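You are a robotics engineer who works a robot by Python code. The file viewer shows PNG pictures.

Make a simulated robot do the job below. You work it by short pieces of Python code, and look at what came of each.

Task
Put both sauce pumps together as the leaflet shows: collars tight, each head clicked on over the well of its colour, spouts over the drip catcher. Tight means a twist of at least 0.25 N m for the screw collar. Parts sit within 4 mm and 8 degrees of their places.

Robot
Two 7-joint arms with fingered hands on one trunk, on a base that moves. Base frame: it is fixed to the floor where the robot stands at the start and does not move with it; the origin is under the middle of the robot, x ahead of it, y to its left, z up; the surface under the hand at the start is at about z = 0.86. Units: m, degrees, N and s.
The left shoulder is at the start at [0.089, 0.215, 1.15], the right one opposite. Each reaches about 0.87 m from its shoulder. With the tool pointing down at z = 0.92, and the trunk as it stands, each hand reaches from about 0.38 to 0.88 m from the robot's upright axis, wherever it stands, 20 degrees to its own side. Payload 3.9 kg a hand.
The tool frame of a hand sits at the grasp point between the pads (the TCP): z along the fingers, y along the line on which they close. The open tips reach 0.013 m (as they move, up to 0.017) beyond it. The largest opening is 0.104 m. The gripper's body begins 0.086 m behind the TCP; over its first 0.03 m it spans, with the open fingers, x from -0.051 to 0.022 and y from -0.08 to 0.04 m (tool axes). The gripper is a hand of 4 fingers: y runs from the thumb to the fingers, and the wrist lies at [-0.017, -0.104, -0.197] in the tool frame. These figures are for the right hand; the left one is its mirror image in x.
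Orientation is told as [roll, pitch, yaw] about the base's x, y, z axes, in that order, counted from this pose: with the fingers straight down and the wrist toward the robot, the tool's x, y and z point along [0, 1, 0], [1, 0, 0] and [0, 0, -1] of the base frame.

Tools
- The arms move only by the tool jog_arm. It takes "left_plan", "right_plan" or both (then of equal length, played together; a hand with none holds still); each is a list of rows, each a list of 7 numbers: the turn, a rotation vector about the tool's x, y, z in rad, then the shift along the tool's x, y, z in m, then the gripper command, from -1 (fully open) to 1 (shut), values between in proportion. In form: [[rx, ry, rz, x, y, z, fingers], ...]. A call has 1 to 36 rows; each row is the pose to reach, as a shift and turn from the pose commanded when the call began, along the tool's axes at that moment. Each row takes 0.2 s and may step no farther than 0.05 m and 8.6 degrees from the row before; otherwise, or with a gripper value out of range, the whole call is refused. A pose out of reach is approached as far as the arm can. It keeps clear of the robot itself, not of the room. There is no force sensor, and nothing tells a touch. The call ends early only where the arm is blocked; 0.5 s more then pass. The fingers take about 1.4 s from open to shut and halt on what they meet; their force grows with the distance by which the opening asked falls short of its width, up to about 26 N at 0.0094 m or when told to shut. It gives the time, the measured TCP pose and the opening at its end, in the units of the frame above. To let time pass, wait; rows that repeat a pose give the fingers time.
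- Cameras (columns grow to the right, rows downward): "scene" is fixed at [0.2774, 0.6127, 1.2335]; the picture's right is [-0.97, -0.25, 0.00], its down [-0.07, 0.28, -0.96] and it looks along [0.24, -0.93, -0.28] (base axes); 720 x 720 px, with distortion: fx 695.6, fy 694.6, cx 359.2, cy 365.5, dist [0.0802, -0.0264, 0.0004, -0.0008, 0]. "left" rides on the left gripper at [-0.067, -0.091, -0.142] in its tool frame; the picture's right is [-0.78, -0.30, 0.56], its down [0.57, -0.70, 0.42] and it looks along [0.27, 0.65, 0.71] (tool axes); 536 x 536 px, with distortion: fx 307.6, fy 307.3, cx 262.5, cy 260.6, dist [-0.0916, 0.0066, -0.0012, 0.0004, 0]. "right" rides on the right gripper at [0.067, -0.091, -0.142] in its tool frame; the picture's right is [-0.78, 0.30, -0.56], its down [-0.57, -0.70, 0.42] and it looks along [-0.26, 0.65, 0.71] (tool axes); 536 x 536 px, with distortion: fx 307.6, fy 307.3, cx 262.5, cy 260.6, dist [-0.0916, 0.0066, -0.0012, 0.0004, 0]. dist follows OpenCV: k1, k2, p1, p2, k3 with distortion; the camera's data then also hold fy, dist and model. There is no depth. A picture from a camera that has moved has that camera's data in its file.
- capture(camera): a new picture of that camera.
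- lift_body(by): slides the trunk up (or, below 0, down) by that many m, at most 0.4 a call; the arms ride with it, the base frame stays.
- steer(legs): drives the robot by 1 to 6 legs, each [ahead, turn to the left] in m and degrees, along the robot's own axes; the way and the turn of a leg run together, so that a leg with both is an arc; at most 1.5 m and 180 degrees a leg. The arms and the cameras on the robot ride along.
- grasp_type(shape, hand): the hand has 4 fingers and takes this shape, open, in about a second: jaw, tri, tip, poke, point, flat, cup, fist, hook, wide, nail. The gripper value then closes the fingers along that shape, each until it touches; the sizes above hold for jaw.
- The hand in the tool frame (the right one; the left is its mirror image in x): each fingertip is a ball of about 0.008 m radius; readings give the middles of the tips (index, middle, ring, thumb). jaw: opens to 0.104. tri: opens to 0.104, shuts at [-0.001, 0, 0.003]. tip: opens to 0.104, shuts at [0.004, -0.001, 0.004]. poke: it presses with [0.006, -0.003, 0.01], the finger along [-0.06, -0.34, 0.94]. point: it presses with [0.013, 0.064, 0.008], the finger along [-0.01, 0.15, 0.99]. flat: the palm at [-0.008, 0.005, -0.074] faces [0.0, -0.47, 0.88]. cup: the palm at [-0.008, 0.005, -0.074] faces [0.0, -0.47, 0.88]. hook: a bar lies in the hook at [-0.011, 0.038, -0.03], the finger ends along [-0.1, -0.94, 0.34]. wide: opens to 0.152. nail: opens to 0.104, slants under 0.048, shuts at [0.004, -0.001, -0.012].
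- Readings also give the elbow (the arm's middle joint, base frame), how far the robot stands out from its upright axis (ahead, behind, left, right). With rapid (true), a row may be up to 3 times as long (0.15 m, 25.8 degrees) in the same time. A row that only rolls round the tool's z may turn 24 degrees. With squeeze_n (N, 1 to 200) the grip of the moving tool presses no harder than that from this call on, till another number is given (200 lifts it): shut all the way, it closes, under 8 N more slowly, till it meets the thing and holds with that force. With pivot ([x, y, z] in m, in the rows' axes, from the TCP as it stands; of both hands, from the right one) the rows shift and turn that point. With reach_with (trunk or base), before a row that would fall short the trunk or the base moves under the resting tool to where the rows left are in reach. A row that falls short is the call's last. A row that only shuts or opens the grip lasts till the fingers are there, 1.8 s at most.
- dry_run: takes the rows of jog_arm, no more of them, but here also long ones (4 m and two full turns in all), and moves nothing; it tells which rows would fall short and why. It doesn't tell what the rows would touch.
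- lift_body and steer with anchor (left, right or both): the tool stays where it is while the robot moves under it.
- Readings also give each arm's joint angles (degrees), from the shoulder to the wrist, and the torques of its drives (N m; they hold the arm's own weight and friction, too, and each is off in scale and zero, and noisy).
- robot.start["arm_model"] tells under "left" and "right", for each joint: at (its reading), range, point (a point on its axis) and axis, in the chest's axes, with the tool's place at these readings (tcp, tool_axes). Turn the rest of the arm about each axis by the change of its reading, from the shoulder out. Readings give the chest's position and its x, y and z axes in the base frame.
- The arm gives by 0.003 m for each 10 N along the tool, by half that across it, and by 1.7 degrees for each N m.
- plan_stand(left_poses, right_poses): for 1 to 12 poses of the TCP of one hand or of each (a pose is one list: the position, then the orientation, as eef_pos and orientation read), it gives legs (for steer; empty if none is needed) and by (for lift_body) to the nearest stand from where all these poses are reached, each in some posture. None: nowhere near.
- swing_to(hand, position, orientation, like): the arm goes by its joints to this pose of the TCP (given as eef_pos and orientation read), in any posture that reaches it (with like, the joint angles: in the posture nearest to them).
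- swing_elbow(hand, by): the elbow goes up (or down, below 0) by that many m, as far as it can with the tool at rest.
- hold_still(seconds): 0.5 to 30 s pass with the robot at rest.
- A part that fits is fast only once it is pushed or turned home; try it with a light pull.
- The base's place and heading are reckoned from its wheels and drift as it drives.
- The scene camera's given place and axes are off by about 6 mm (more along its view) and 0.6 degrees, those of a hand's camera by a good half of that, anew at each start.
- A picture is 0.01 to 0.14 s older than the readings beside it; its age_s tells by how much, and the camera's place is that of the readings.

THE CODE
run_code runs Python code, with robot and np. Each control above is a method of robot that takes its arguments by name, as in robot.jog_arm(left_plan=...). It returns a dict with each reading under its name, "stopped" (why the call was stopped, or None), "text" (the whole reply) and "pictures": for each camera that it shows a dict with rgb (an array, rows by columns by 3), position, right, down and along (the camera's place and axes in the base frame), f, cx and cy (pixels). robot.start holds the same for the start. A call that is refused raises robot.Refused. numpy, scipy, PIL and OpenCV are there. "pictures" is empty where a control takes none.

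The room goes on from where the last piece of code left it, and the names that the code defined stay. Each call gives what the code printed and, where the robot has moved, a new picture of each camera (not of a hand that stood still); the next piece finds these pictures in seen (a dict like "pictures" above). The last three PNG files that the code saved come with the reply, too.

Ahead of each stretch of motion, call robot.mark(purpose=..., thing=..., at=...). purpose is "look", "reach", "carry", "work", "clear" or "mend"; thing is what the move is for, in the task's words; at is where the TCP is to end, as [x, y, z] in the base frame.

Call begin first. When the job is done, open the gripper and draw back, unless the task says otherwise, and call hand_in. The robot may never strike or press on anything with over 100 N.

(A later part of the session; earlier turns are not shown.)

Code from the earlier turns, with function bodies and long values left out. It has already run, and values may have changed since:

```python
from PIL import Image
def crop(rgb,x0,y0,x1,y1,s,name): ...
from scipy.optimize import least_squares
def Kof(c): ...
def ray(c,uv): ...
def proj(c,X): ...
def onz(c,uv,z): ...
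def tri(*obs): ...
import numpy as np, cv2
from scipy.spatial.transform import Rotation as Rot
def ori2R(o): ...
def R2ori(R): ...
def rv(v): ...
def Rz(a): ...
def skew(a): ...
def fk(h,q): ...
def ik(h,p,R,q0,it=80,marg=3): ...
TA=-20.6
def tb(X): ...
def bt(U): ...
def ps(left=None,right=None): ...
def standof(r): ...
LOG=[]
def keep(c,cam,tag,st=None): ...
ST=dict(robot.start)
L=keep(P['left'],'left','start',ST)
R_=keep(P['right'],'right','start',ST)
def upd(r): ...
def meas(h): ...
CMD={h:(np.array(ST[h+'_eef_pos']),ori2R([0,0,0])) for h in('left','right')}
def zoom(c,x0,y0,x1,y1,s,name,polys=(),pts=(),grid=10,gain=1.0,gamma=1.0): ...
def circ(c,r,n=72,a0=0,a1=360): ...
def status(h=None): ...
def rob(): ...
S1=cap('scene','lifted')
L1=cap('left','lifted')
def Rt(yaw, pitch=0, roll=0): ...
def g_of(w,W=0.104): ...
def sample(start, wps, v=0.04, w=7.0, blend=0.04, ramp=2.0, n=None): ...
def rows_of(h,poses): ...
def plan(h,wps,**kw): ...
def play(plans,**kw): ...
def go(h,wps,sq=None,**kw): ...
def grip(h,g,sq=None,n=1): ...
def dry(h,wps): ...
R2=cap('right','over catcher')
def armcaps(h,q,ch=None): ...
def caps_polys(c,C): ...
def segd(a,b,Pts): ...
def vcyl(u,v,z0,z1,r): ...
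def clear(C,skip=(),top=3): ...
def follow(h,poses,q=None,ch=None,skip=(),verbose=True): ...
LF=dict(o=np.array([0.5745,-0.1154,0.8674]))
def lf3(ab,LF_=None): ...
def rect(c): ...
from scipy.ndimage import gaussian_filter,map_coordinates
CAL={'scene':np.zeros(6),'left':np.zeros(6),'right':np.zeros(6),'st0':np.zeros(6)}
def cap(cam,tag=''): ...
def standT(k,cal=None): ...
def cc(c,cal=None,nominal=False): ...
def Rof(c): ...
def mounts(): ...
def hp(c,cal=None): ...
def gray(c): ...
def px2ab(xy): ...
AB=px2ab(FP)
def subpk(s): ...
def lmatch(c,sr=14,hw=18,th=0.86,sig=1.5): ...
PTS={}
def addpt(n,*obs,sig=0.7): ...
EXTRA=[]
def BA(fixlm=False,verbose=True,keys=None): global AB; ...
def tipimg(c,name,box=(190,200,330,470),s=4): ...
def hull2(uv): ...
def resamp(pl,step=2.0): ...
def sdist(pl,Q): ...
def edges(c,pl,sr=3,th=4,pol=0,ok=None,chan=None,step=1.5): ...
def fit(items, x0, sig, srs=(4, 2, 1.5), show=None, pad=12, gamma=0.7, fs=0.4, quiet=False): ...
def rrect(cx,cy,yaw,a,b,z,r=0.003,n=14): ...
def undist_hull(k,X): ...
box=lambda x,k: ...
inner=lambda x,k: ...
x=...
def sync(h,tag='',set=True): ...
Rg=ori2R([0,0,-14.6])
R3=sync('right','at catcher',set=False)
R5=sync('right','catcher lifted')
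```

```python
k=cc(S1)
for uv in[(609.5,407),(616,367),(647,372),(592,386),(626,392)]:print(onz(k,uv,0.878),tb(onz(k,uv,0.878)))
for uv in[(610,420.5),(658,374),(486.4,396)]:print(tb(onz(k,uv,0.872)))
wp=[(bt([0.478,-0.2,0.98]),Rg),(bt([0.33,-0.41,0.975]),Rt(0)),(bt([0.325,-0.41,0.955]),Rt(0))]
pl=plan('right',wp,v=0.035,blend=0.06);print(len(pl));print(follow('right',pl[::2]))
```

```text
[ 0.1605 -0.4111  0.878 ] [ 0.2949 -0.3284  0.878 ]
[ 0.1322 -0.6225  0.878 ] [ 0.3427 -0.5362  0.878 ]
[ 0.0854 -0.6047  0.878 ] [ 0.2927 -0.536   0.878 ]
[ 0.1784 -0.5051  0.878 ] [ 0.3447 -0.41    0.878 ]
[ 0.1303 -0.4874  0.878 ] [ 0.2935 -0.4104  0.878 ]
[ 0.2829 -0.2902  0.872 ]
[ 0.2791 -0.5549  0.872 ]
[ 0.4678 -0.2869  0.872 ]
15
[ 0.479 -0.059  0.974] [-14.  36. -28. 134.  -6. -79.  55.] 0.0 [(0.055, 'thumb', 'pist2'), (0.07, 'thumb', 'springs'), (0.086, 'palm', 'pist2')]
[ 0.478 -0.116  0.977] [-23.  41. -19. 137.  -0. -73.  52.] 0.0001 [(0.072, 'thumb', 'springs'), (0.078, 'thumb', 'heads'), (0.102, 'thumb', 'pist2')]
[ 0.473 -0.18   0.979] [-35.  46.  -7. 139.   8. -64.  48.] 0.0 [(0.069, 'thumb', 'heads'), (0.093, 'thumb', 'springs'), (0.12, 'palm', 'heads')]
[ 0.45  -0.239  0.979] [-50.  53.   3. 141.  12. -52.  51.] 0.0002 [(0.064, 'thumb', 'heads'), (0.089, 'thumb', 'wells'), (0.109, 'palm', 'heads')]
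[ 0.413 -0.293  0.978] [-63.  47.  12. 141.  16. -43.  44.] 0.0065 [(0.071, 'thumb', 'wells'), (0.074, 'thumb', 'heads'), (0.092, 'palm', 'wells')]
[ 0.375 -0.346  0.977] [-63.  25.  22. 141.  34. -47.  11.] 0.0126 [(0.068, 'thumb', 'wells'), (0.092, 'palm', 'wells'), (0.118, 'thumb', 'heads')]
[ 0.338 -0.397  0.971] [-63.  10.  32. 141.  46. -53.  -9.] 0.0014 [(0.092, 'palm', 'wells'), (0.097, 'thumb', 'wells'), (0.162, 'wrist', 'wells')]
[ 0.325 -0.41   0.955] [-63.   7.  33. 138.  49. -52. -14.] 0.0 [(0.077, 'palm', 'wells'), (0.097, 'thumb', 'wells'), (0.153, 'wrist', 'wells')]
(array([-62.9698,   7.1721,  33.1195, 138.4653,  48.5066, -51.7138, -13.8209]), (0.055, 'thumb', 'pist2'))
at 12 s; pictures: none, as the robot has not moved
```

```python
wp=[(bt([0.47,-0.37,0.97]),Rt(2)),(bt([0.32,-0.425,0.95]),Rt(0))]
pl=plan('right',wp,v=0.035,blend=0.07);print(len(pl));print(follow('right',pl[::2])[1])
robot.mark(purpose='carry',thing='drip catcher',at=[float(a) for a in bt([0.32,-0.425,0.888])])
play({'right':pl});status('right')
R6=sync('right','over seat');S6=cap('scene');print(lmatch(R5),lmatch(R6))
```

```text
16
[ 0.478 -0.059  0.974] [-14.  36. -28. 134.  -6. -79.  55.] 0.0 [(0.055, 'thumb', 'pist2'), (0.07, 'thumb', 'springs'), (0.085, 'palm', 'pist2')]
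[ 0.477 -0.119  0.973] [-24.  41. -19. 137.  -1. -72.  53.] 0.0001 [(0.069, 'thumb', 'springs'), (0.074, 'thumb', 'heads'), (0.103, 'thumb', 'pist2')]
[ 0.475 -0.188  0.972] [-35.  45.  -7. 138.   7. -63.  49.] 0.0002 [(0.065, 'thumb', 'heads'), (0.093, 'thumb', 'springs'), (0.115, 'palm', 'heads')]
[ 0.473 -0.257  0.971] [-45.  48.   5. 137.  16. -54.  44.] 0.0002 [(0.067, 'thumb', 'heads'), (0.076, 'thumb', 'wells'), (0.106, 'palm', 'wells')]
[ 0.468 -0.323  0.97 ] [-54.  49.  15. 133.  26. -46.  38.] 0.0 [(0.073, 'thumb', 'wells'), (0.093, 'palm', 'wells'), (0.098, 'thumb', 'heads')]
[ 0.439 -0.372  0.966] [-63.  48.  21. 132.  32. -38.  32.] 0.0002 [(0.067, 'thumb', 'wells'), (0.086, 'palm', 'wells'), (0.129, 'thumb', 'heads')]
[ 0.384 -0.402  0.959] [-63.  27.  27. 135.  42. -44.   6.] 0.0 [(0.064, 'thumb', 'wells'), (0.078, 'palm', 'wells'), (0.136, 'wrist', 'wells')]
[ 0.328 -0.422  0.951] [-62.   9.  34. 136.  51. -51. -15.] 0.0 [(0.071, 'palm', 'wells'), (0.089, 'thumb', 'wells'), (0.147, 'wrist', 'wells')]
(0.055, 'thumb', 'pist2')
right p [ 0.1514 -0.5156  0.9502] tb [ 0.3231 -0.4294  0.9502] ori [-0.1, 0.0, -20.3] w 0.0392 err mm [ 1.4 -5.2  0.2] deg [-0.09  0.03  0.3 ]
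   q [-66.6, 14.0, 32.7, 135.2, 52.5, -45.8, -12.1] elb [-0.101 -0.314  1.223] tq [-5.33, 4.84, 5.62, 6.21, -0.97, 0.61, 0.05]
   t 15.6 stopped None chest [0.0017, 0.0002, 1.3409] [0.001, 0.0025, 0.0]
right #13 true [ 0.1499 -0.5136  0.9499] tb [ 0.321  -0.4281  0.9499] ori [ -0.     0.11 -20.25] err [-0.2 -3.2 -0.1] [0.04 0.11 0.35] w 0.0392
40 6
at 16 s; pictures: scene, right
```

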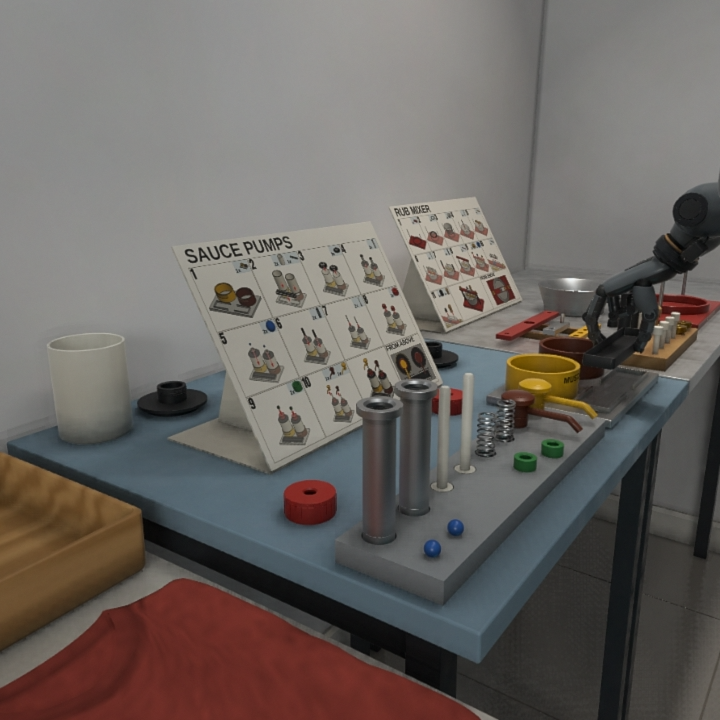

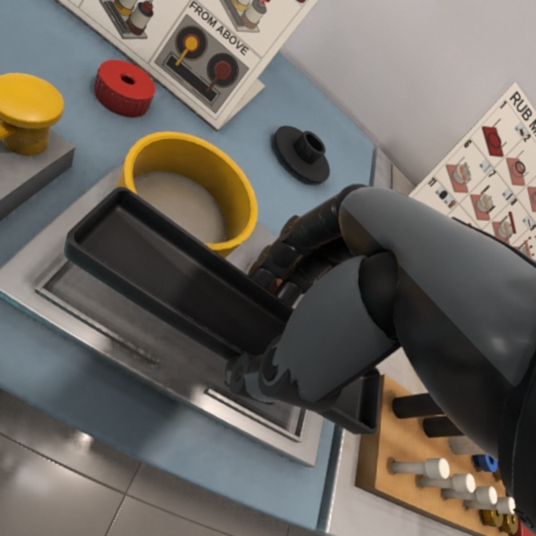

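```python
zoom(R6,0,160,200,400,6,'a.png',gamma=0.8)
zoom(R6,180,340,400,490,6,'b.png',gamma=0.8)
zoom(S1,560,350,670,435,12,'c.png',gamma=0.8)
```

```text
at 16 s; pictures: a.png, b.png, c.png
```

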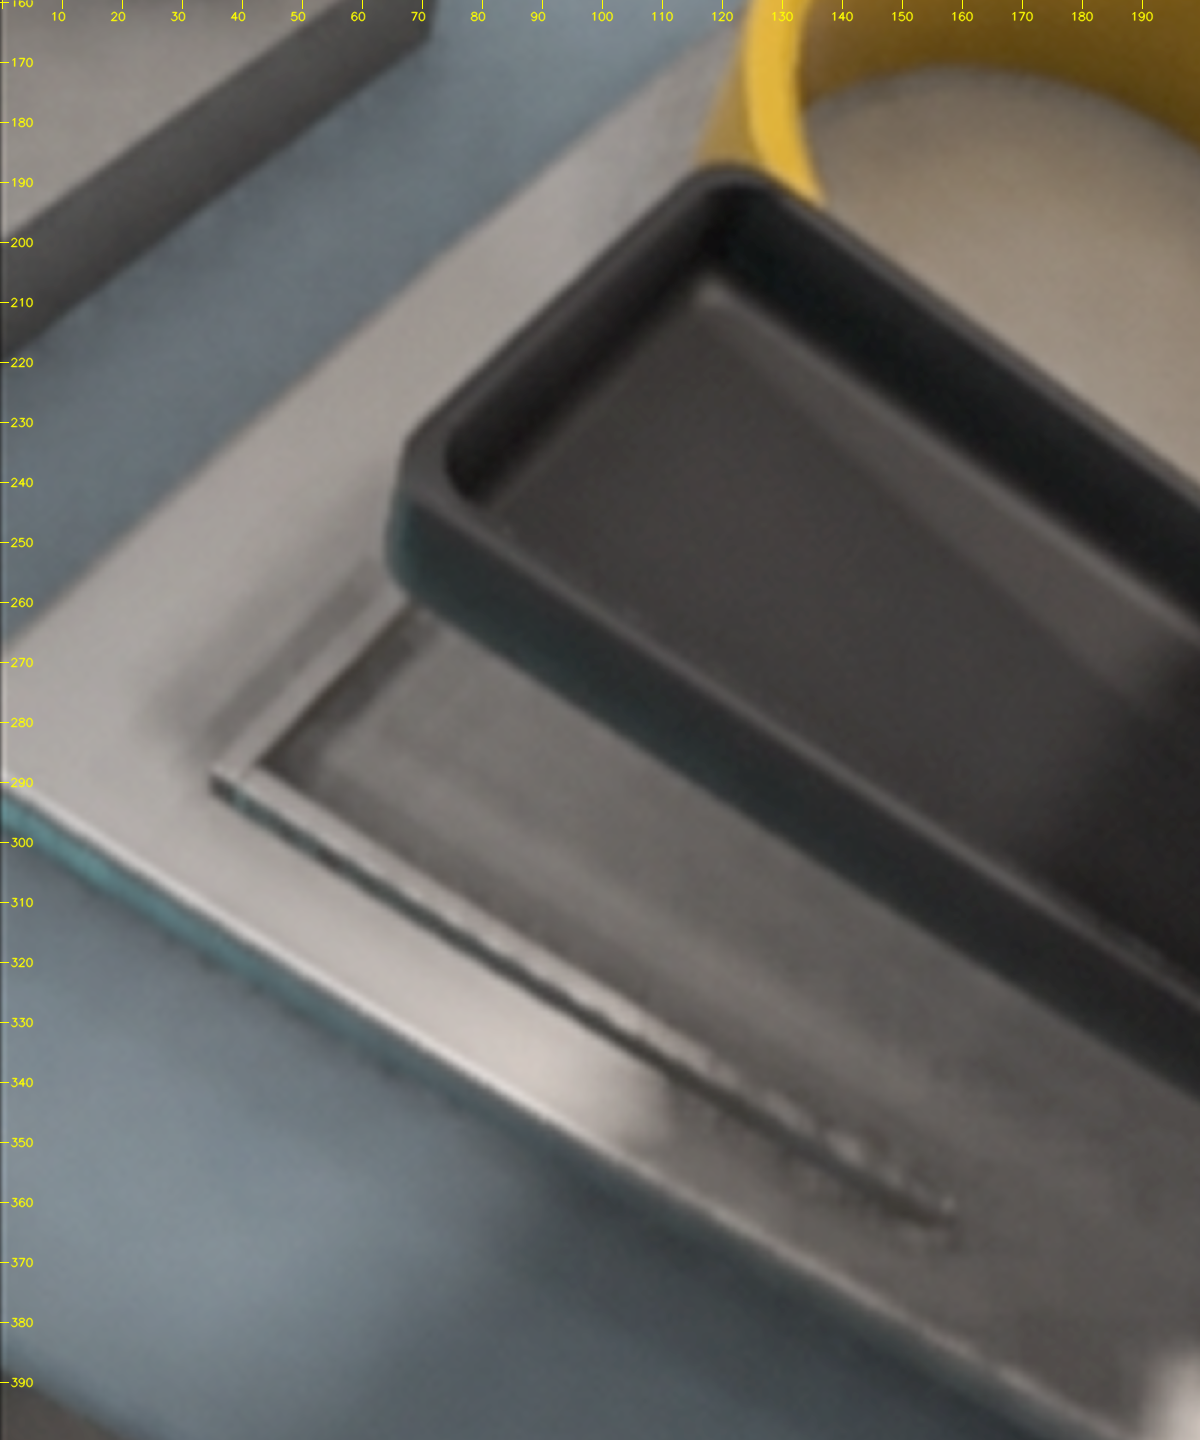

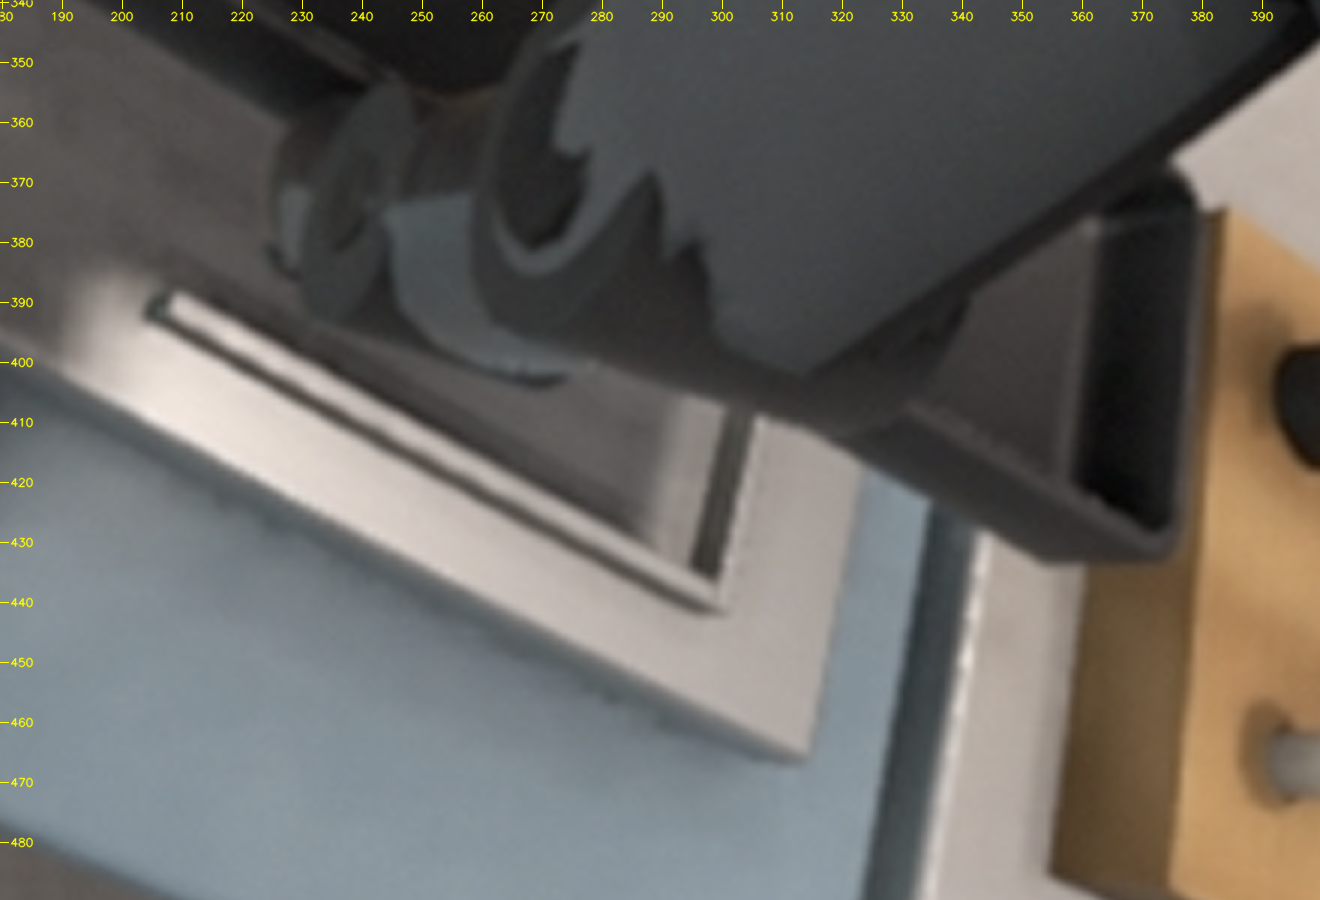

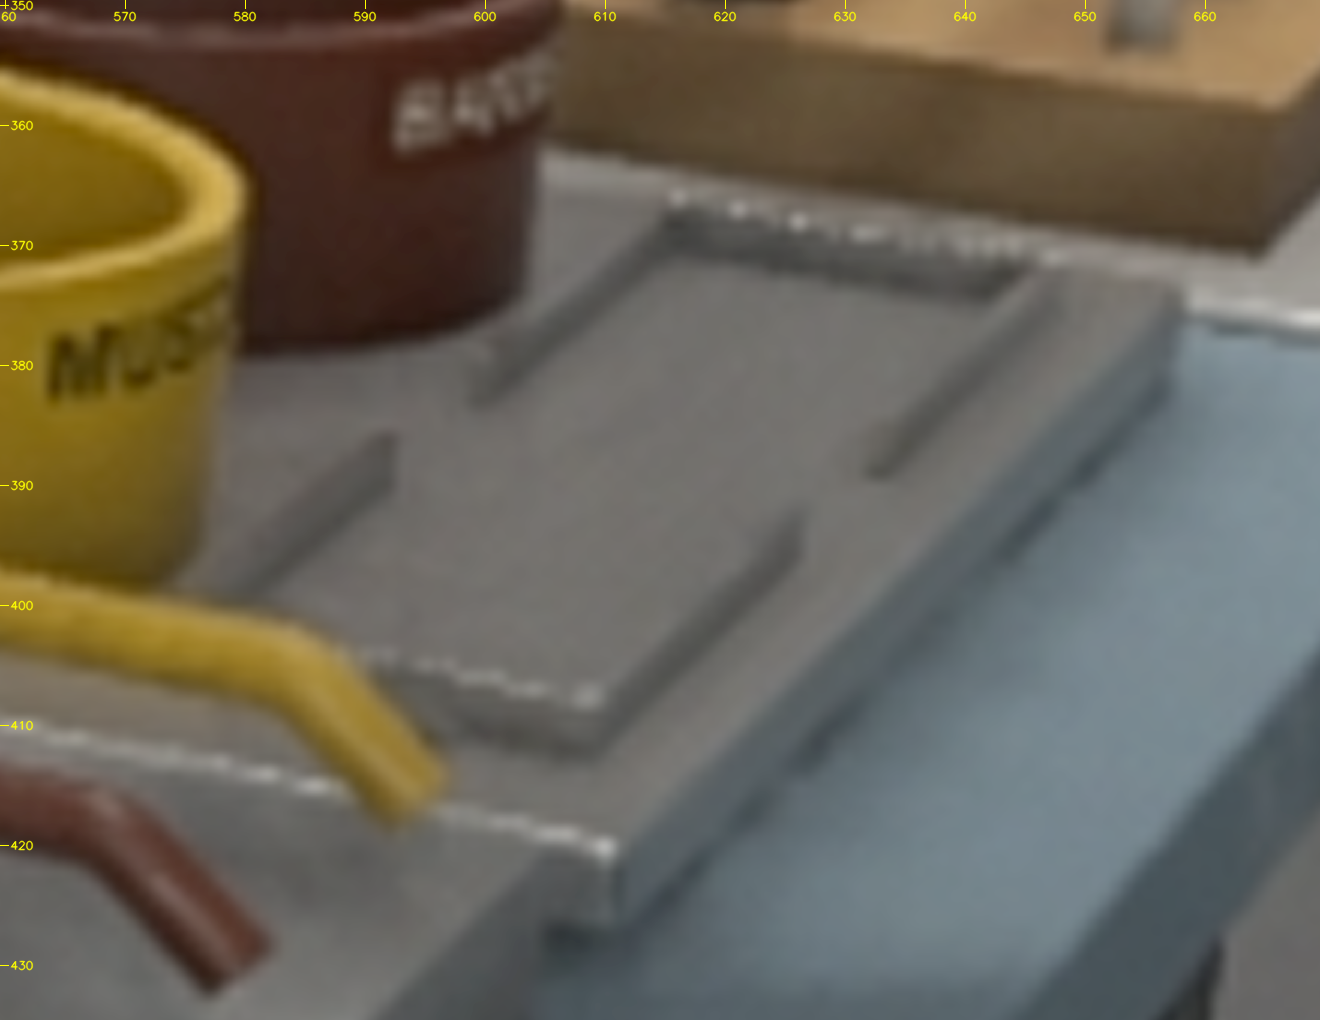

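```python
addpt('seatFL',(S1,(609.8,407.7)),(R6,(34.6,288.7)))
addpt('seatFR',(S1,(647.9,371.0)),(R6,(300.9,440.2)))
addpt('baseFR',(S1,(658.1,373.9)),(R6,(314.6,466.2)))
BA()
k=cc(R6);zs=0.5*(PTS['seatFL']['X'][2]+PTS['seatFR']['X'][2])
for uv in[(42.6,287.4),(298.9,435.6),(34.6,288.7),(300.9,440.2),(158.3,360.4),(208.7,389.2),(68,259.5),(305.5,409)]:print(tb(onz(k,uv,zs)))
print('BR inner',tb(onz(cc(S1),(615.5,366.6),zs)))
def posed(x,X): return X@rv(x[3:6]).T+x[:3]
CB=np.vstack([rrect(0,0,0,0.045,0.21,z,r=0.004,n=1) for z in(-0.016,0)])
p,R=hp(R6)
boxh=lambda x,k:undist_hull(k,(CB@rv([x[3],x[4],0]).T)@Rz(x[5]).T+x[:3])
rim=lambda x,k:proj(k,(rrect(0,0,0,0.045,0.21,0,r=0.004)@rv([x[3],x[4],0]).T)@Rz(x[5]).T+x[:3])
okh=lambda Q:(Q[:,0]<222)|((Q[:,0]>322)&(Q[:,1]>412))|(Q[:,0]>376)
xc=fit([(R6,boxh,dict(pol=1,ok=okh))],[*p,0,0,-20.3],[.004,.004,.004,.05,.05,2],srs=(5,3,1.5),show='a.png')
print(tb(xc[:3]),R.T@(xc[:3]-p))
```

```text
1 left start 50 rms 0.1 mean [-0.03 -0.03]
2 right start 73 rms 0.17 mean [-0.2  -0.05]
3 scene lifted 90 rms 0.08 mean [-0.  0.]
4 left lifted 53 rms 0.11 mean [0.03 0.06]
5 right lifted 73 rms 0.16 mean [0.19 0.02]
6 right over catcher 41 rms 0.43 mean [-0.44 -0.23]
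8 right at catcher 16 rms 0.31 mean [-0.39  0.04]
11 right catcher lifted 40 rms 0.66 mean [0.85 0.24]
13 right over seat 6 rms 0.08 mean [-0.03  0.03]
collarL [ 0.4986 -0.0377  0.8936] [0.4799 0.1401 0.8936] [[-0.0, 0.0], [-0.1, 0.0], [0.1, -0.0]]
collarR [ 0.3954 -0.3927  0.8912] [ 0.5083 -0.2284  0.8912] [[-0.0, 0.0], [0.0, -0.0]]
tube1 [0.4076 0.0306 1.0264] [0.3708 0.172  1.0264] [[0.3, 0.1], [-0.4, -0.0], [0.3, -0.4]]
tube2 [ 0.3845 -0.0297  1.0257] [0.3703 0.1075 1.0257] [[0.2, 0.0], [-0.3, 0.0], [0.3, -0.3]]
ball1 [0.3532 0.0519 0.9005] [0.3124 0.1729 0.9005] [[-0.0, 0.0], [0.0, 0.2], [-0.0, -0.3]]
ball2 [0.3371 0.0103 0.9001] [0.312  0.1282 0.9001] [[0.1, 0.0], [-0.1, 0.1], [-0.0, -0.3]]
p1top [ 0.3632 -0.0851  1.0083] [0.3699 0.0482 1.0083] [[0.3, 0.0], [-0.2, 0.1], [0.2, -0.5]]
p2top [ 0.3439 -0.1371  1.0079] [ 0.3701 -0.0073  1.0079] [[0.1, -0.0], [-0.1, 0.1], [0.1, -1.2]]
p1base [ 0.3626 -0.0851  0.8928] [0.3694 0.0479 0.8928] [[0.0, 0.0], [-0.1, 0.2], [0.1, -0.3]]
p2base [ 0.3436 -0.1367  0.8929] [ 0.3697 -0.007   0.8929] [[-0.5, -0.0], [-0.1, -0.9], [-0.2, -0.8], [-0.3, 1.0]]
trayBL [0.4454 0.0484 0.8932] [0.3999 0.202  0.8932] [[-0.6, -0.1], [0.3, 0.6], [0.3, 0.1]]
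trayFL [0.338  0.0898 0.8947] [0.2848 0.203  0.8947] [[-0.0, 0.0], [0.0, 0.0]]
baseBL [ 0.34   -0.4328  0.88  ] [ 0.4705 -0.2855  0.88  ] [[-0.4, -0.2], [0.0, 0.1], [-0.1, 0.2]]
seatFL [ 0.1633 -0.3937  0.8908] [ 0.2913 -0.3111  0.8908] [[0.7, 0.3], [0.1, -0.3]]
seatFR [ 0.0885 -0.5938  0.8909] [ 0.2918 -0.5246  0.8909] [[0.0, 0.0], [0.0, -0.0]]
baseFR [ 0.0689 -0.6158  0.8806] [ 0.2812 -0.5522  0.8806] [[-0.1, -0.0], [-0.0, 0.0]]
scene [ -2.6 -11.3   4.8   9.4  -3.3  -0.3] +- [1.1 2.9 1.2 1.3 1.1 1.1]
left [-6.5 -2.7 -6.1  5.6 -5.6 -5.7] +- [1.7 1.3 2.  0.9 0.7 0.8]
right [ 3.6 -2.6 -3.4 -3.5  0.2 -2.9] +- [1.7 1.3 2.  0.9 0.8 0.6]
[ 0.2944 -0.314   0.8908]
[ 0.2942 -0.5218  0.8908]
[ 0.2911 -0.3112  0.8908]
[ 0.2918 -0.5247  0.8908]
[ 0.2929 -0.3979  0.8908]
[ 0.2928 -0.4382  0.8908]
[ 0.3182 -0.3136  0.8908]
[ 0.3157 -0.5224  0.8908]
BR inner [ 0.3423 -0.5199  0.8908]
fit [  0.1485  -0.5131   0.9563   0.0292  -0.0003 -20.0775] 
 sd [0.0001 0.0001 0.0001 0.002  0.0073 0.063 ]
   [(13, 327, 0.09, 0.01)]
[ 0.3195 -0.428   0.9563] [ 0.     -0.0015 -0.0064]
at 16 s; pictures: a.png
```

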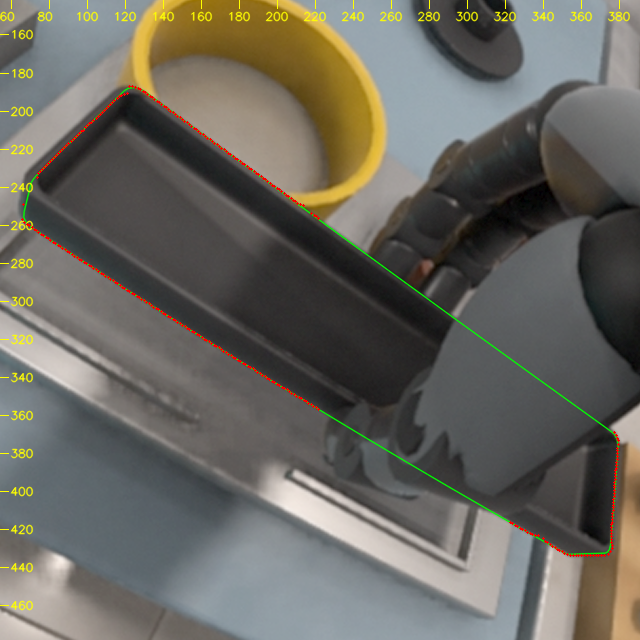

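```python
def cc(c,cal=None,nominal=False,nz=None):
    cal=CAL if cal is None else cal
    if '_R' not in c:c['_R']=Rof(c)
    d=np.zeros(6) if nominal else cal[c['cam']];R=rv(d[3:])@c['_R'];p=c['position']+c['_R'].T@d[:3]
    if c['cam']!='scene':
        Q,t=standT(c['stand'],cal);p=Q@p+t;R=R@Q.T
        n=c.get('nz') if nz is None else nz
        if n is not None:
            o=p+R[2]*0.16;Q=rv(n[3:]);p=o+Q@(p-o)+n[:3];R=R@Q.T
    o=dict(c);o.update(position=p,right=R[0],down=R[1],along=R[2],_R=R,corr=True);return o
ZPRI=[('collarL',0.884,0.003)]
NZ=np.array([.0005]*3+[.0015]*3)
from scipy.sparse import lil_matrix
def BA(verbose=True,freelm=False):
    global AB
    keys=[k for k in CAL if k!='st0'];pn=list(PTS)
    used={c['i']:c for c in LOG if len(c.get('lm',[]))>3}
    for n in pn:
        for c,_,_ in PTS[n]['obs']:used[c['i']]=c
    for e in EXTRA:used[e['c']['i']]=e['c']
    off={};x0=[]
    def add(k,v):off[k]=slice(len(x0),len(x0)+len(v));x0.extend(np.array(v)*1e3)
    for k in keys:add(k,CAL[k])
    add('LF',np.zeros(9))
    if freelm:add('AB',np.zeros(AB.size))
    for n in pn:add('P'+n,PTS[n]['X'])
    for n in MOD:add('M'+n,MOD[n]['x'])
    for i,c in used.items():
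        if c['cam']!='scene':add(i,c.get('nz',np.zeros(6)))
    x0=np.array(x0);AB0=AB.copy();LF0=dict(LF);G=lambda x,k:x[off[k]]*1e-3
    def lfp(x):
        l=G(x,'LF');F=dict(o=LF0['o']+LF0['R']@l[:3],R=LF0['R']@rv(l[3:6]));ab=AB0@np.array([[1+l[6],0],[l[8],1+l[7]]])
        if freelm:ab=ab+G(x,'AB').reshape(-1,2)
        return F,ab
    blocks=[]
    for i,c in used.items():
        po=[(n,uv,s) for n in pn for c2,uv,s in PTS[n]['obs'] if c2['i']==i];ex=[e for e in EXTRA if e['c']['i']==i];haslm=len(c.get('lm',[]))>3
        deps=[c['cam']]+([] if c['cam']=='scene' else [i]+([c['stand']] if c['stand']!='st0' else []))+(['LF']+(['AB'] if freelm else []) if haslm else [])+['P'+n for n,_,_ in po]+list({'M'+e['m'] for e in ex})
        def f(x,c=c,po=po,ex=ex,haslm=haslm,rep=False):
            cal=dict(CAL);cal.update({k:G(x,k) for k in keys});k=cc(c,cal,nz=None if c['cam']=='scene' else G(x,c['i']));r=[np.zeros(0)];txt=''
            if haslm:
                F,ab=lfp(x);e=proj(k,lf3(ab[c['lm'][:,0].astype(int)],F))-c['lm'][:,1:];r.append(e.ravel()/0.4);txt+=' lm %d %.2f'%(len(e),np.sqrt((e**2).mean()))
            for n,uv,s in po:
                e=proj(k,G(x,'P'+n))-uv;r.append(e/s)
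                if np.abs(e).max()>0.7:txt+=' %s%s'%(n,np.round(e,1))
            for e in ex:
                d=sdist(e['f'](G(x,'M'+e['m']),k),e['E']);r.append(d/e['s']);txt+=' %s %.2f'%(e['m'],np.median(np.abs(d)))
            if rep:print(c['i'],c['cam'],c['tag'],'' if c['cam']=='scene' else np.round(x[off[c['i']]],1),txt)
            return np.concatenate(r)
        blocks.append((f,np.concatenate([np.arange(off[d].start,off[d].stop) for d in deps])))
    mu=x0.copy();sg=np.full(len(x0),1e4)
    for k in keys:
        mu[off[k]]=0;sg[off[k]]=[4,4,8,7,7,7] if k=='scene' else [2.2,2.2,3.5,5,5,5] if k in('left','right') else [30,30,.5,1,1,50]
    sg[off['LF']]=100
    if freelm:sg[off['AB']]=1
    for n in MOD:mu[off['M'+n]]=MOD[n]['mu']*1e3;sg[off['M'+n]]=MOD[n]['sig']*1e3
    for i,c in used.items():
        if c['cam']!='scene':mu[off[i]]=0;sg[off[i]]=NZ*1e3
    for n,z,s in ZPRI:mu[off['P'+n].start+2]=z*1e3;sg[off['P'+n].start+2]=s*1e3
    x=x0.copy()
    for it in range(8):
        Hh=np.diag(1/sg**2);g=(x-mu)/sg**2
        for f,idx in blocks:
            r=f(x);w=1/np.sqrt(1+(r/2.5)**2);J=np.zeros((len(r),len(idx)))
            for j,a in enumerate(idx):
                y=x.copy();y[a]+=1e-3;J[:,j]=(f(y)-r)/1e-3
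            J*=w[:,None];Hh[np.ix_(idx,idx)]+=J.T@J;g[idx]+=J.T@(r*w)
        dx=-np.linalg.solve(Hh,g);x+=dx
        if np.abs(dx).max()<0.03:break
    sd=np.sqrt(np.diag(np.linalg.inv(Hh)))
    if verbose:
        for f,_ in blocks:f(x,rep=True)
    F,AB=lfp(x);LF.update(F)
    for k in keys:CAL[k]=G(x,k);print(k,np.round(x[off[k]],1),'+-',np.round(sd[off[k]],1))
    for n in pn:PTS[n]['X']=G(x,'P'+n)
    for n in MOD:MOD[n]['x']=G(x,'M'+n)
    for i,c in used.items():
        if c['cam']!='scene':c['nz']=G(x,i)
MOD={}
BA(freelm=True)
for n in PTS:print(n,tb(PTS[n]['X']))
k=cc(R6);zs=0.5*(PTS['seatFL']['X'][2]+PTS['seatFR']['X'][2])
for uv in[(42.6,287.4),(298.9,435.6),(34.6,288.7),(300.9,440.2),(158.3,360.4),(208.7,389.2),(68,259.5),(305.5,409)]:print(tb(onz(k,uv,zs)))
print('BR inner',tb(onz(cc(S1),(615.5,366.6),zs)))
p,R=hp(R6)
xc=fit([(R6,boxh,dict(pol=1,ok=okh))],[*p,0,0,-20.3],[.004,.004,.004,.05,.05,2],srs=(5,3,1.5))
print(tb(xc[:3]),R.T@(xc[:3]-p))
```

```text
1 left start [ 0.1  0.2  0.3  0.2 -0.2  0.1]  lm 50 0.07
2 right start [-0.1  0.2  0.1 -0.2 -0.4 -0.3]  lm 73 0.05
3 scene lifted   lm 90 0.05
4 left lifted [-0.1 -0.2 -0.3  0.   0.6 -0.3]  lm 53 0.08
5 right lifted [ 0.1 -0.2  0.3 -0.3 -0.2 -0. ]  lm 73 0.04
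6 right over catcher [-0.1  0.4 -0.  -0.1  0.2  1. ]  lm 41 0.08
8 right at catcher [ 0.   0.2 -0.7  0.1  0.8  0.1]  lm 16 0.10
11 right catcher lifted [-0.  -0.7  0.2  0.9 -0.6 -0.7]  lm 40 0.06
13 right over seat [ 0.1 -0.   0.1 -0.1 -0.1 -0.1]  lm 6 0.08
scene [-1.3 -0.3  5.9  5.9 -1.5 -3.8] +- [1.8 2.  1.9 1.9 1.7 1.9]
left [-0.4  1.  -1.5  3.6 -1.9 -4.4] +- [1.4 1.4 1.7 2.1 2.  2.1]
right [ 0.  -0.1  2.  -0.9 -0.1 -2.1] +- [1.4 1.3 1.6 2.1 1.7 1.4]
collarL [0.4807 0.1401 0.8847]
collarR [ 0.5084 -0.2289  0.8841]
tube1 [0.3707 0.1719 1.017 ]
tube2 [0.3704 0.107  1.0163]
ball1 [0.3126 0.1729 0.8908]
ball2 [0.3123 0.128  0.8903]
p1top [0.3701 0.0475 0.9989]
p2top [ 0.3701 -0.0076  0.9987]
p1base [0.37   0.0475 0.8833]
p2base [ 0.3698 -0.0073  0.8836]
trayBL [0.4004 0.2021 0.8839]
trayFL [0.2852 0.2028 0.8847]
baseBL [ 0.4707 -0.2861  0.8724]
seatFL [ 0.2923 -0.3111  0.8817]
seatFR [ 0.2929 -0.5275  0.881 ]
baseFR [ 0.2822 -0.5555  0.8705]
[ 0.2956 -0.3139  0.8814]
[ 0.2953 -0.5243  0.8814]
[ 0.2923 -0.311   0.8814]
[ 0.2928 -0.5272  0.8814]
[ 0.2941 -0.3987  0.8814]
[ 0.2939 -0.4395  0.8814]
[ 0.3197 -0.3135  0.8814]
[ 0.317  -0.5249  0.8814]
BR inner [ 0.3434 -0.5222  0.8814]
fit [  0.1487  -0.5111   0.9519  -0.0053   0.0035 -20.9083] 
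 sd [0.0001 0.0001 0.0001 0.0019 0.0065 0.057 ]
   [(13, 347, 0.08, 0.01)]
[ 0.319  -0.4261  0.9519] [ 0.002  -0.0021 -0.0019]
at 16 s; pictures: none, as the robot has not moved
```

```python
NZ=np.array([.0004]*3+[.001]*3)
p,R=hp(R6);CMD['right']=(p,R)
T=p+bt([0.0003,0.0067,-0.05]);Rg=Rz(0.3)@R
go('right',[(T+[0,0,0.02],Rg),(T,Rg)],v=0.02,blend=0.015)
R7=sync('right','catcher above ridge',set=False);p,R=hp(R7)
xc7=fit([(R7,boxh,dict(pol=1,ok=okh))],[*(xc[:3]+p-hp(R6)[0]),0,0,-20.6],[.004,.004,.004,.05,.05,2],srs=(3,2,1.5))
print(tb(xc7[:3]),R.T@(xc7[:3]-p))
k=cc(R7);seat=rrect(*bt([0.3192,-0.4193,0])[:2],TA,0.0475,0.212,0.8795,r=0.0003)
zoom(R7,30,160,230,380,6,'a.png',polys=[proj(k,seat)],gamma=0.7)
zoom(R7,220,330,420,470,6,'b.png',polys=[proj(k,seat)],gamma=0.7)
```

```text
right #15 true [ 0.1528 -0.507   0.9009] tb [ 0.3214 -0.4208  0.9009] ori [ -0.01   0.19 -20.24] err [0.1 0.5 0.9] [ 0.03  0.09 -0.28] w 0.0392
fit [  0.1518  -0.5046   0.9016   0.0091   0.0126 -20.6473] 
 sd [0.0001 0.0001 0.0002 0.0028 0.0064 0.0838]
   [(15, 245, 0.12, 0.01)]
[ 0.3197 -0.4189  0.9016] [ 0.0019 -0.0017 -0.0007]
at 17 s; pictures: scene, right, a.png, b.png
```

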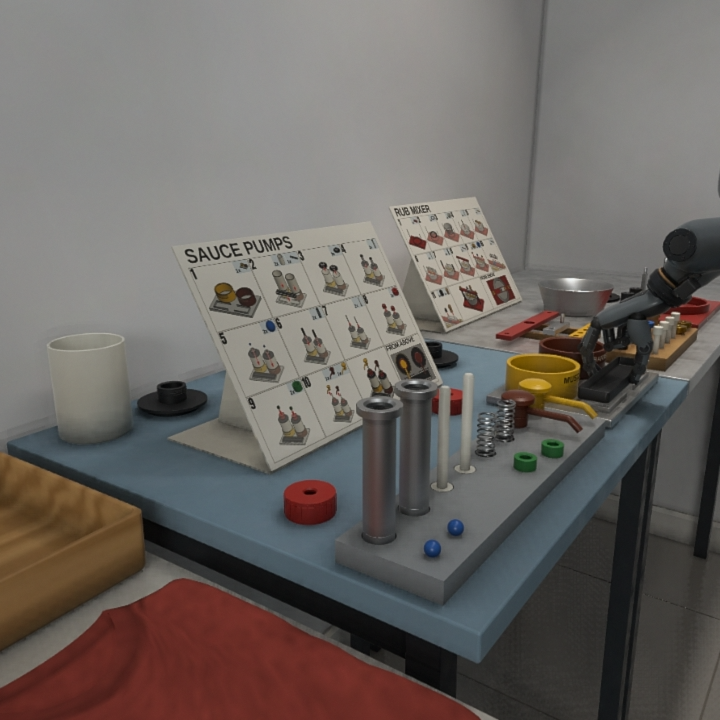

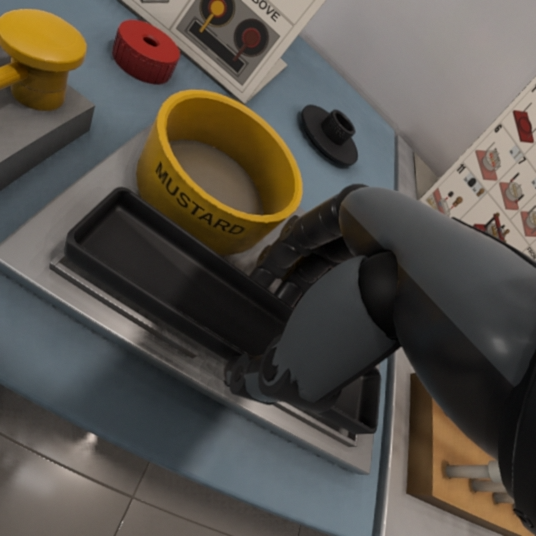

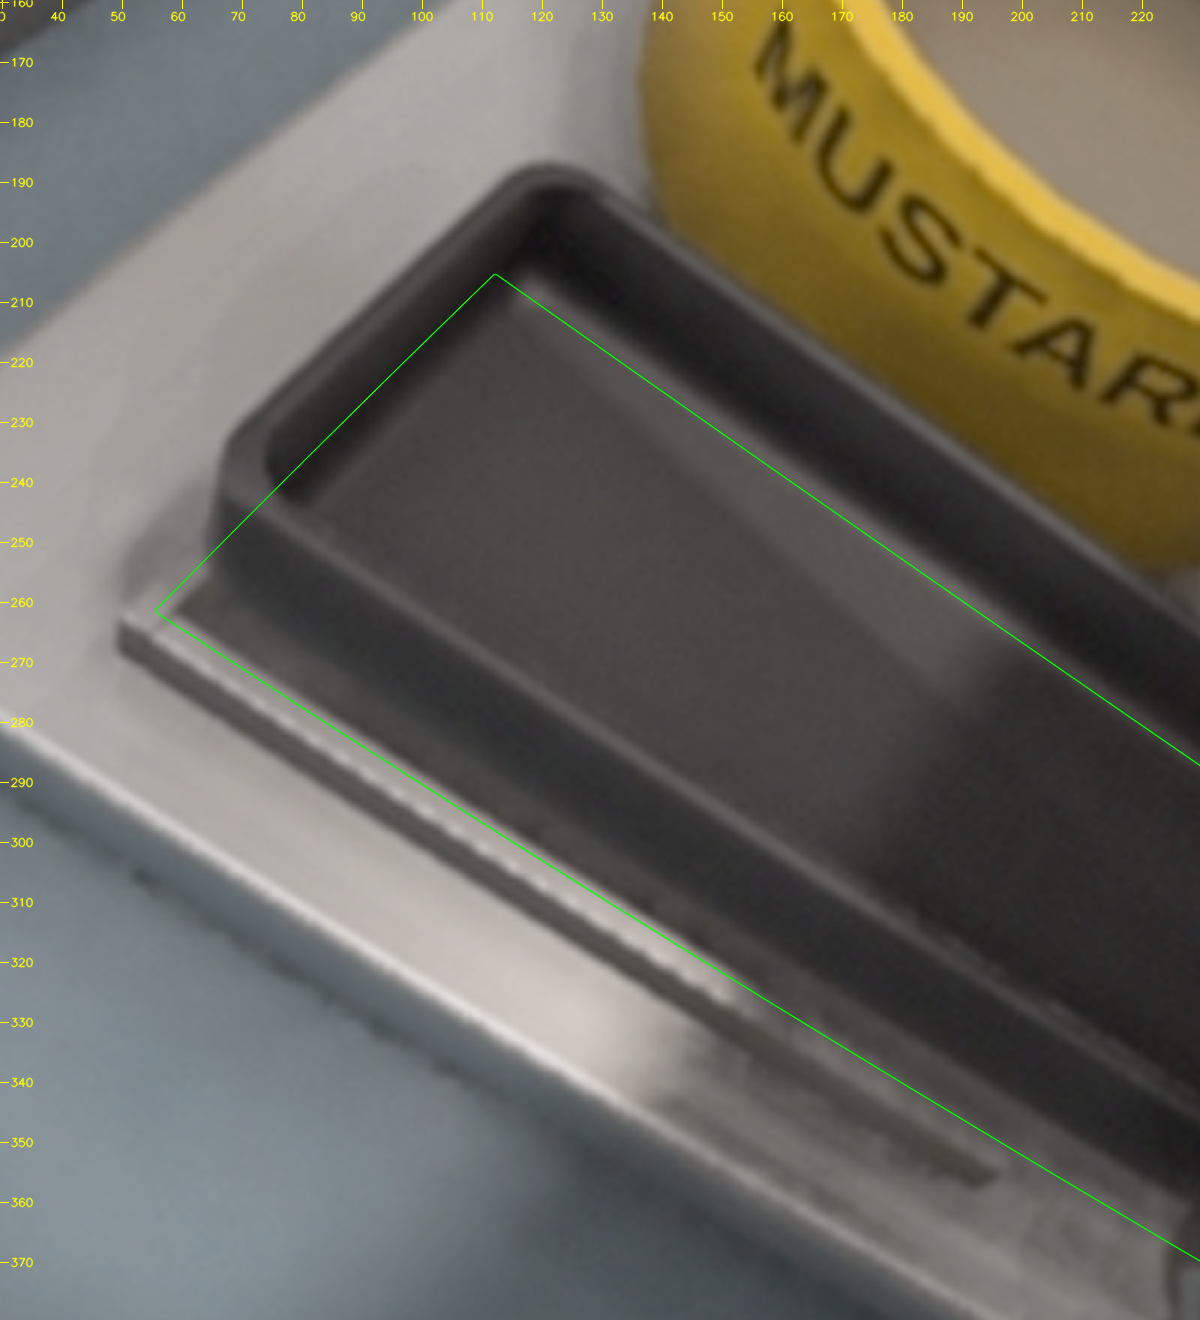

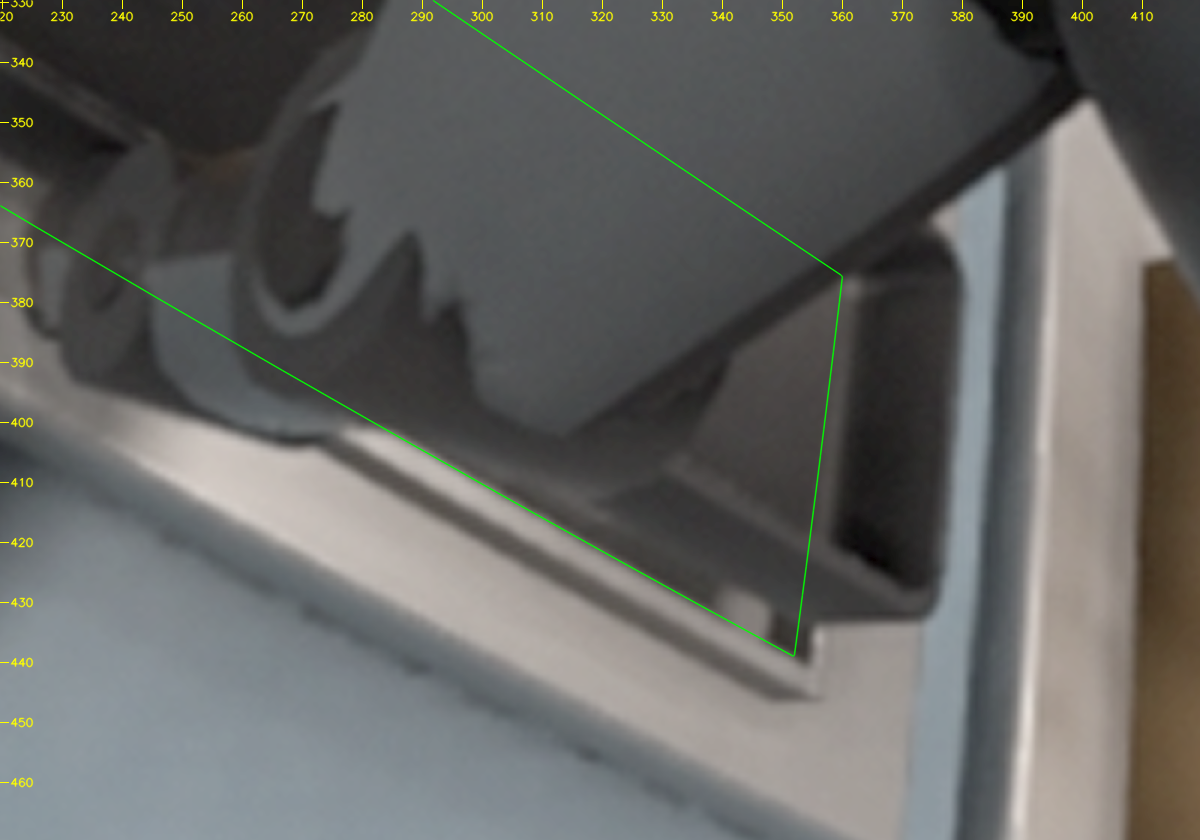

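```python
for z in (0.878,0.880):
    a,b=tb(onz(k,(58.3,261.5),z)),tb(onz(k,(354.5,440.3),z));print(a,b,(a+b)/2,a[1]-b[1])
d=bt([-0.0005,-0.0019,0]);cp,cR=CMD['right']
go('right',[(cp+d+[0,0,-0.003],),(cp+d+[0,0,-0.0155],)],v=0.006,blend=0.002)
R8=sync('right','catcher down',set=False);p,R=hp(R8);status('right')
xc8=fit([(R8,boxh,dict(pol=1,ok=okh))],[*(xc7[:3]+p-hp(R7)[0]),0,0,-20.6],[.004,.004,.004,.05,.05,2],srs=(3,2,1.5))
print(tb(xc8[:3]),R.T@(xc8[:3]-p))
S8=cap('scene');zoom(S8,560,330,680,435,10,'b.png',gamma=0.6)
zoom(R8,30,160,420,470,3.5,'a.png',gamma=0.6)
```

```text
[ 0.2969 -0.314   0.878 ] [ 0.2961 -0.5296  0.878 ] [ 0.2965 -0.4218  0.878 ] 0.21556861681002704
[ 0.2961 -0.3145  0.88  ] [ 0.2953 -0.5275  0.88  ] [ 0.2957 -0.421   0.88  ] 0.2129333426252129
right #16 true [ 0.1529 -0.5082  0.8904] tb [ 0.322  -0.4219  0.8904] ori [ -0.23  -0.1  -20.2 ] err [1.4 0.9 6. ] [-0.28 -0.11 -0.24] w 0.0393
right p [ 0.1543 -0.5081  0.8898] tb [ 0.3232 -0.4213  0.8898] ori [-0.4, -0.1, -20.3] w 0.0393 err mm [2.8 1.  5.3] deg [-0.44 -0.06 -0.34]
   q [-60.8, 10.5, 27.2, 127.2, 47.3, -42.1, -16.7] elb [-0.088 -0.298  1.19 ] tq [-5.63, 4.06, 3.17, 3.94, -0.6, -0.06, -0.06]
   t 18.1 stopped None chest [-0.0005, 0.0014, 1.3401] [0.001, 0.0025, 0.0]
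fit [  0.1555  -0.5041   0.8879  -0.0566   0.0485 -22.4548] 
 sd [0.0001 0.0002 0.0002 0.0031 0.0081 0.0845]
   [(16, 327, 0.24, -0.04)]
[ 0.3229 -0.4172  0.8879] [0.0047 0.001  0.0025]
at 18 s; pictures: scene, right, b.png, a.png
```

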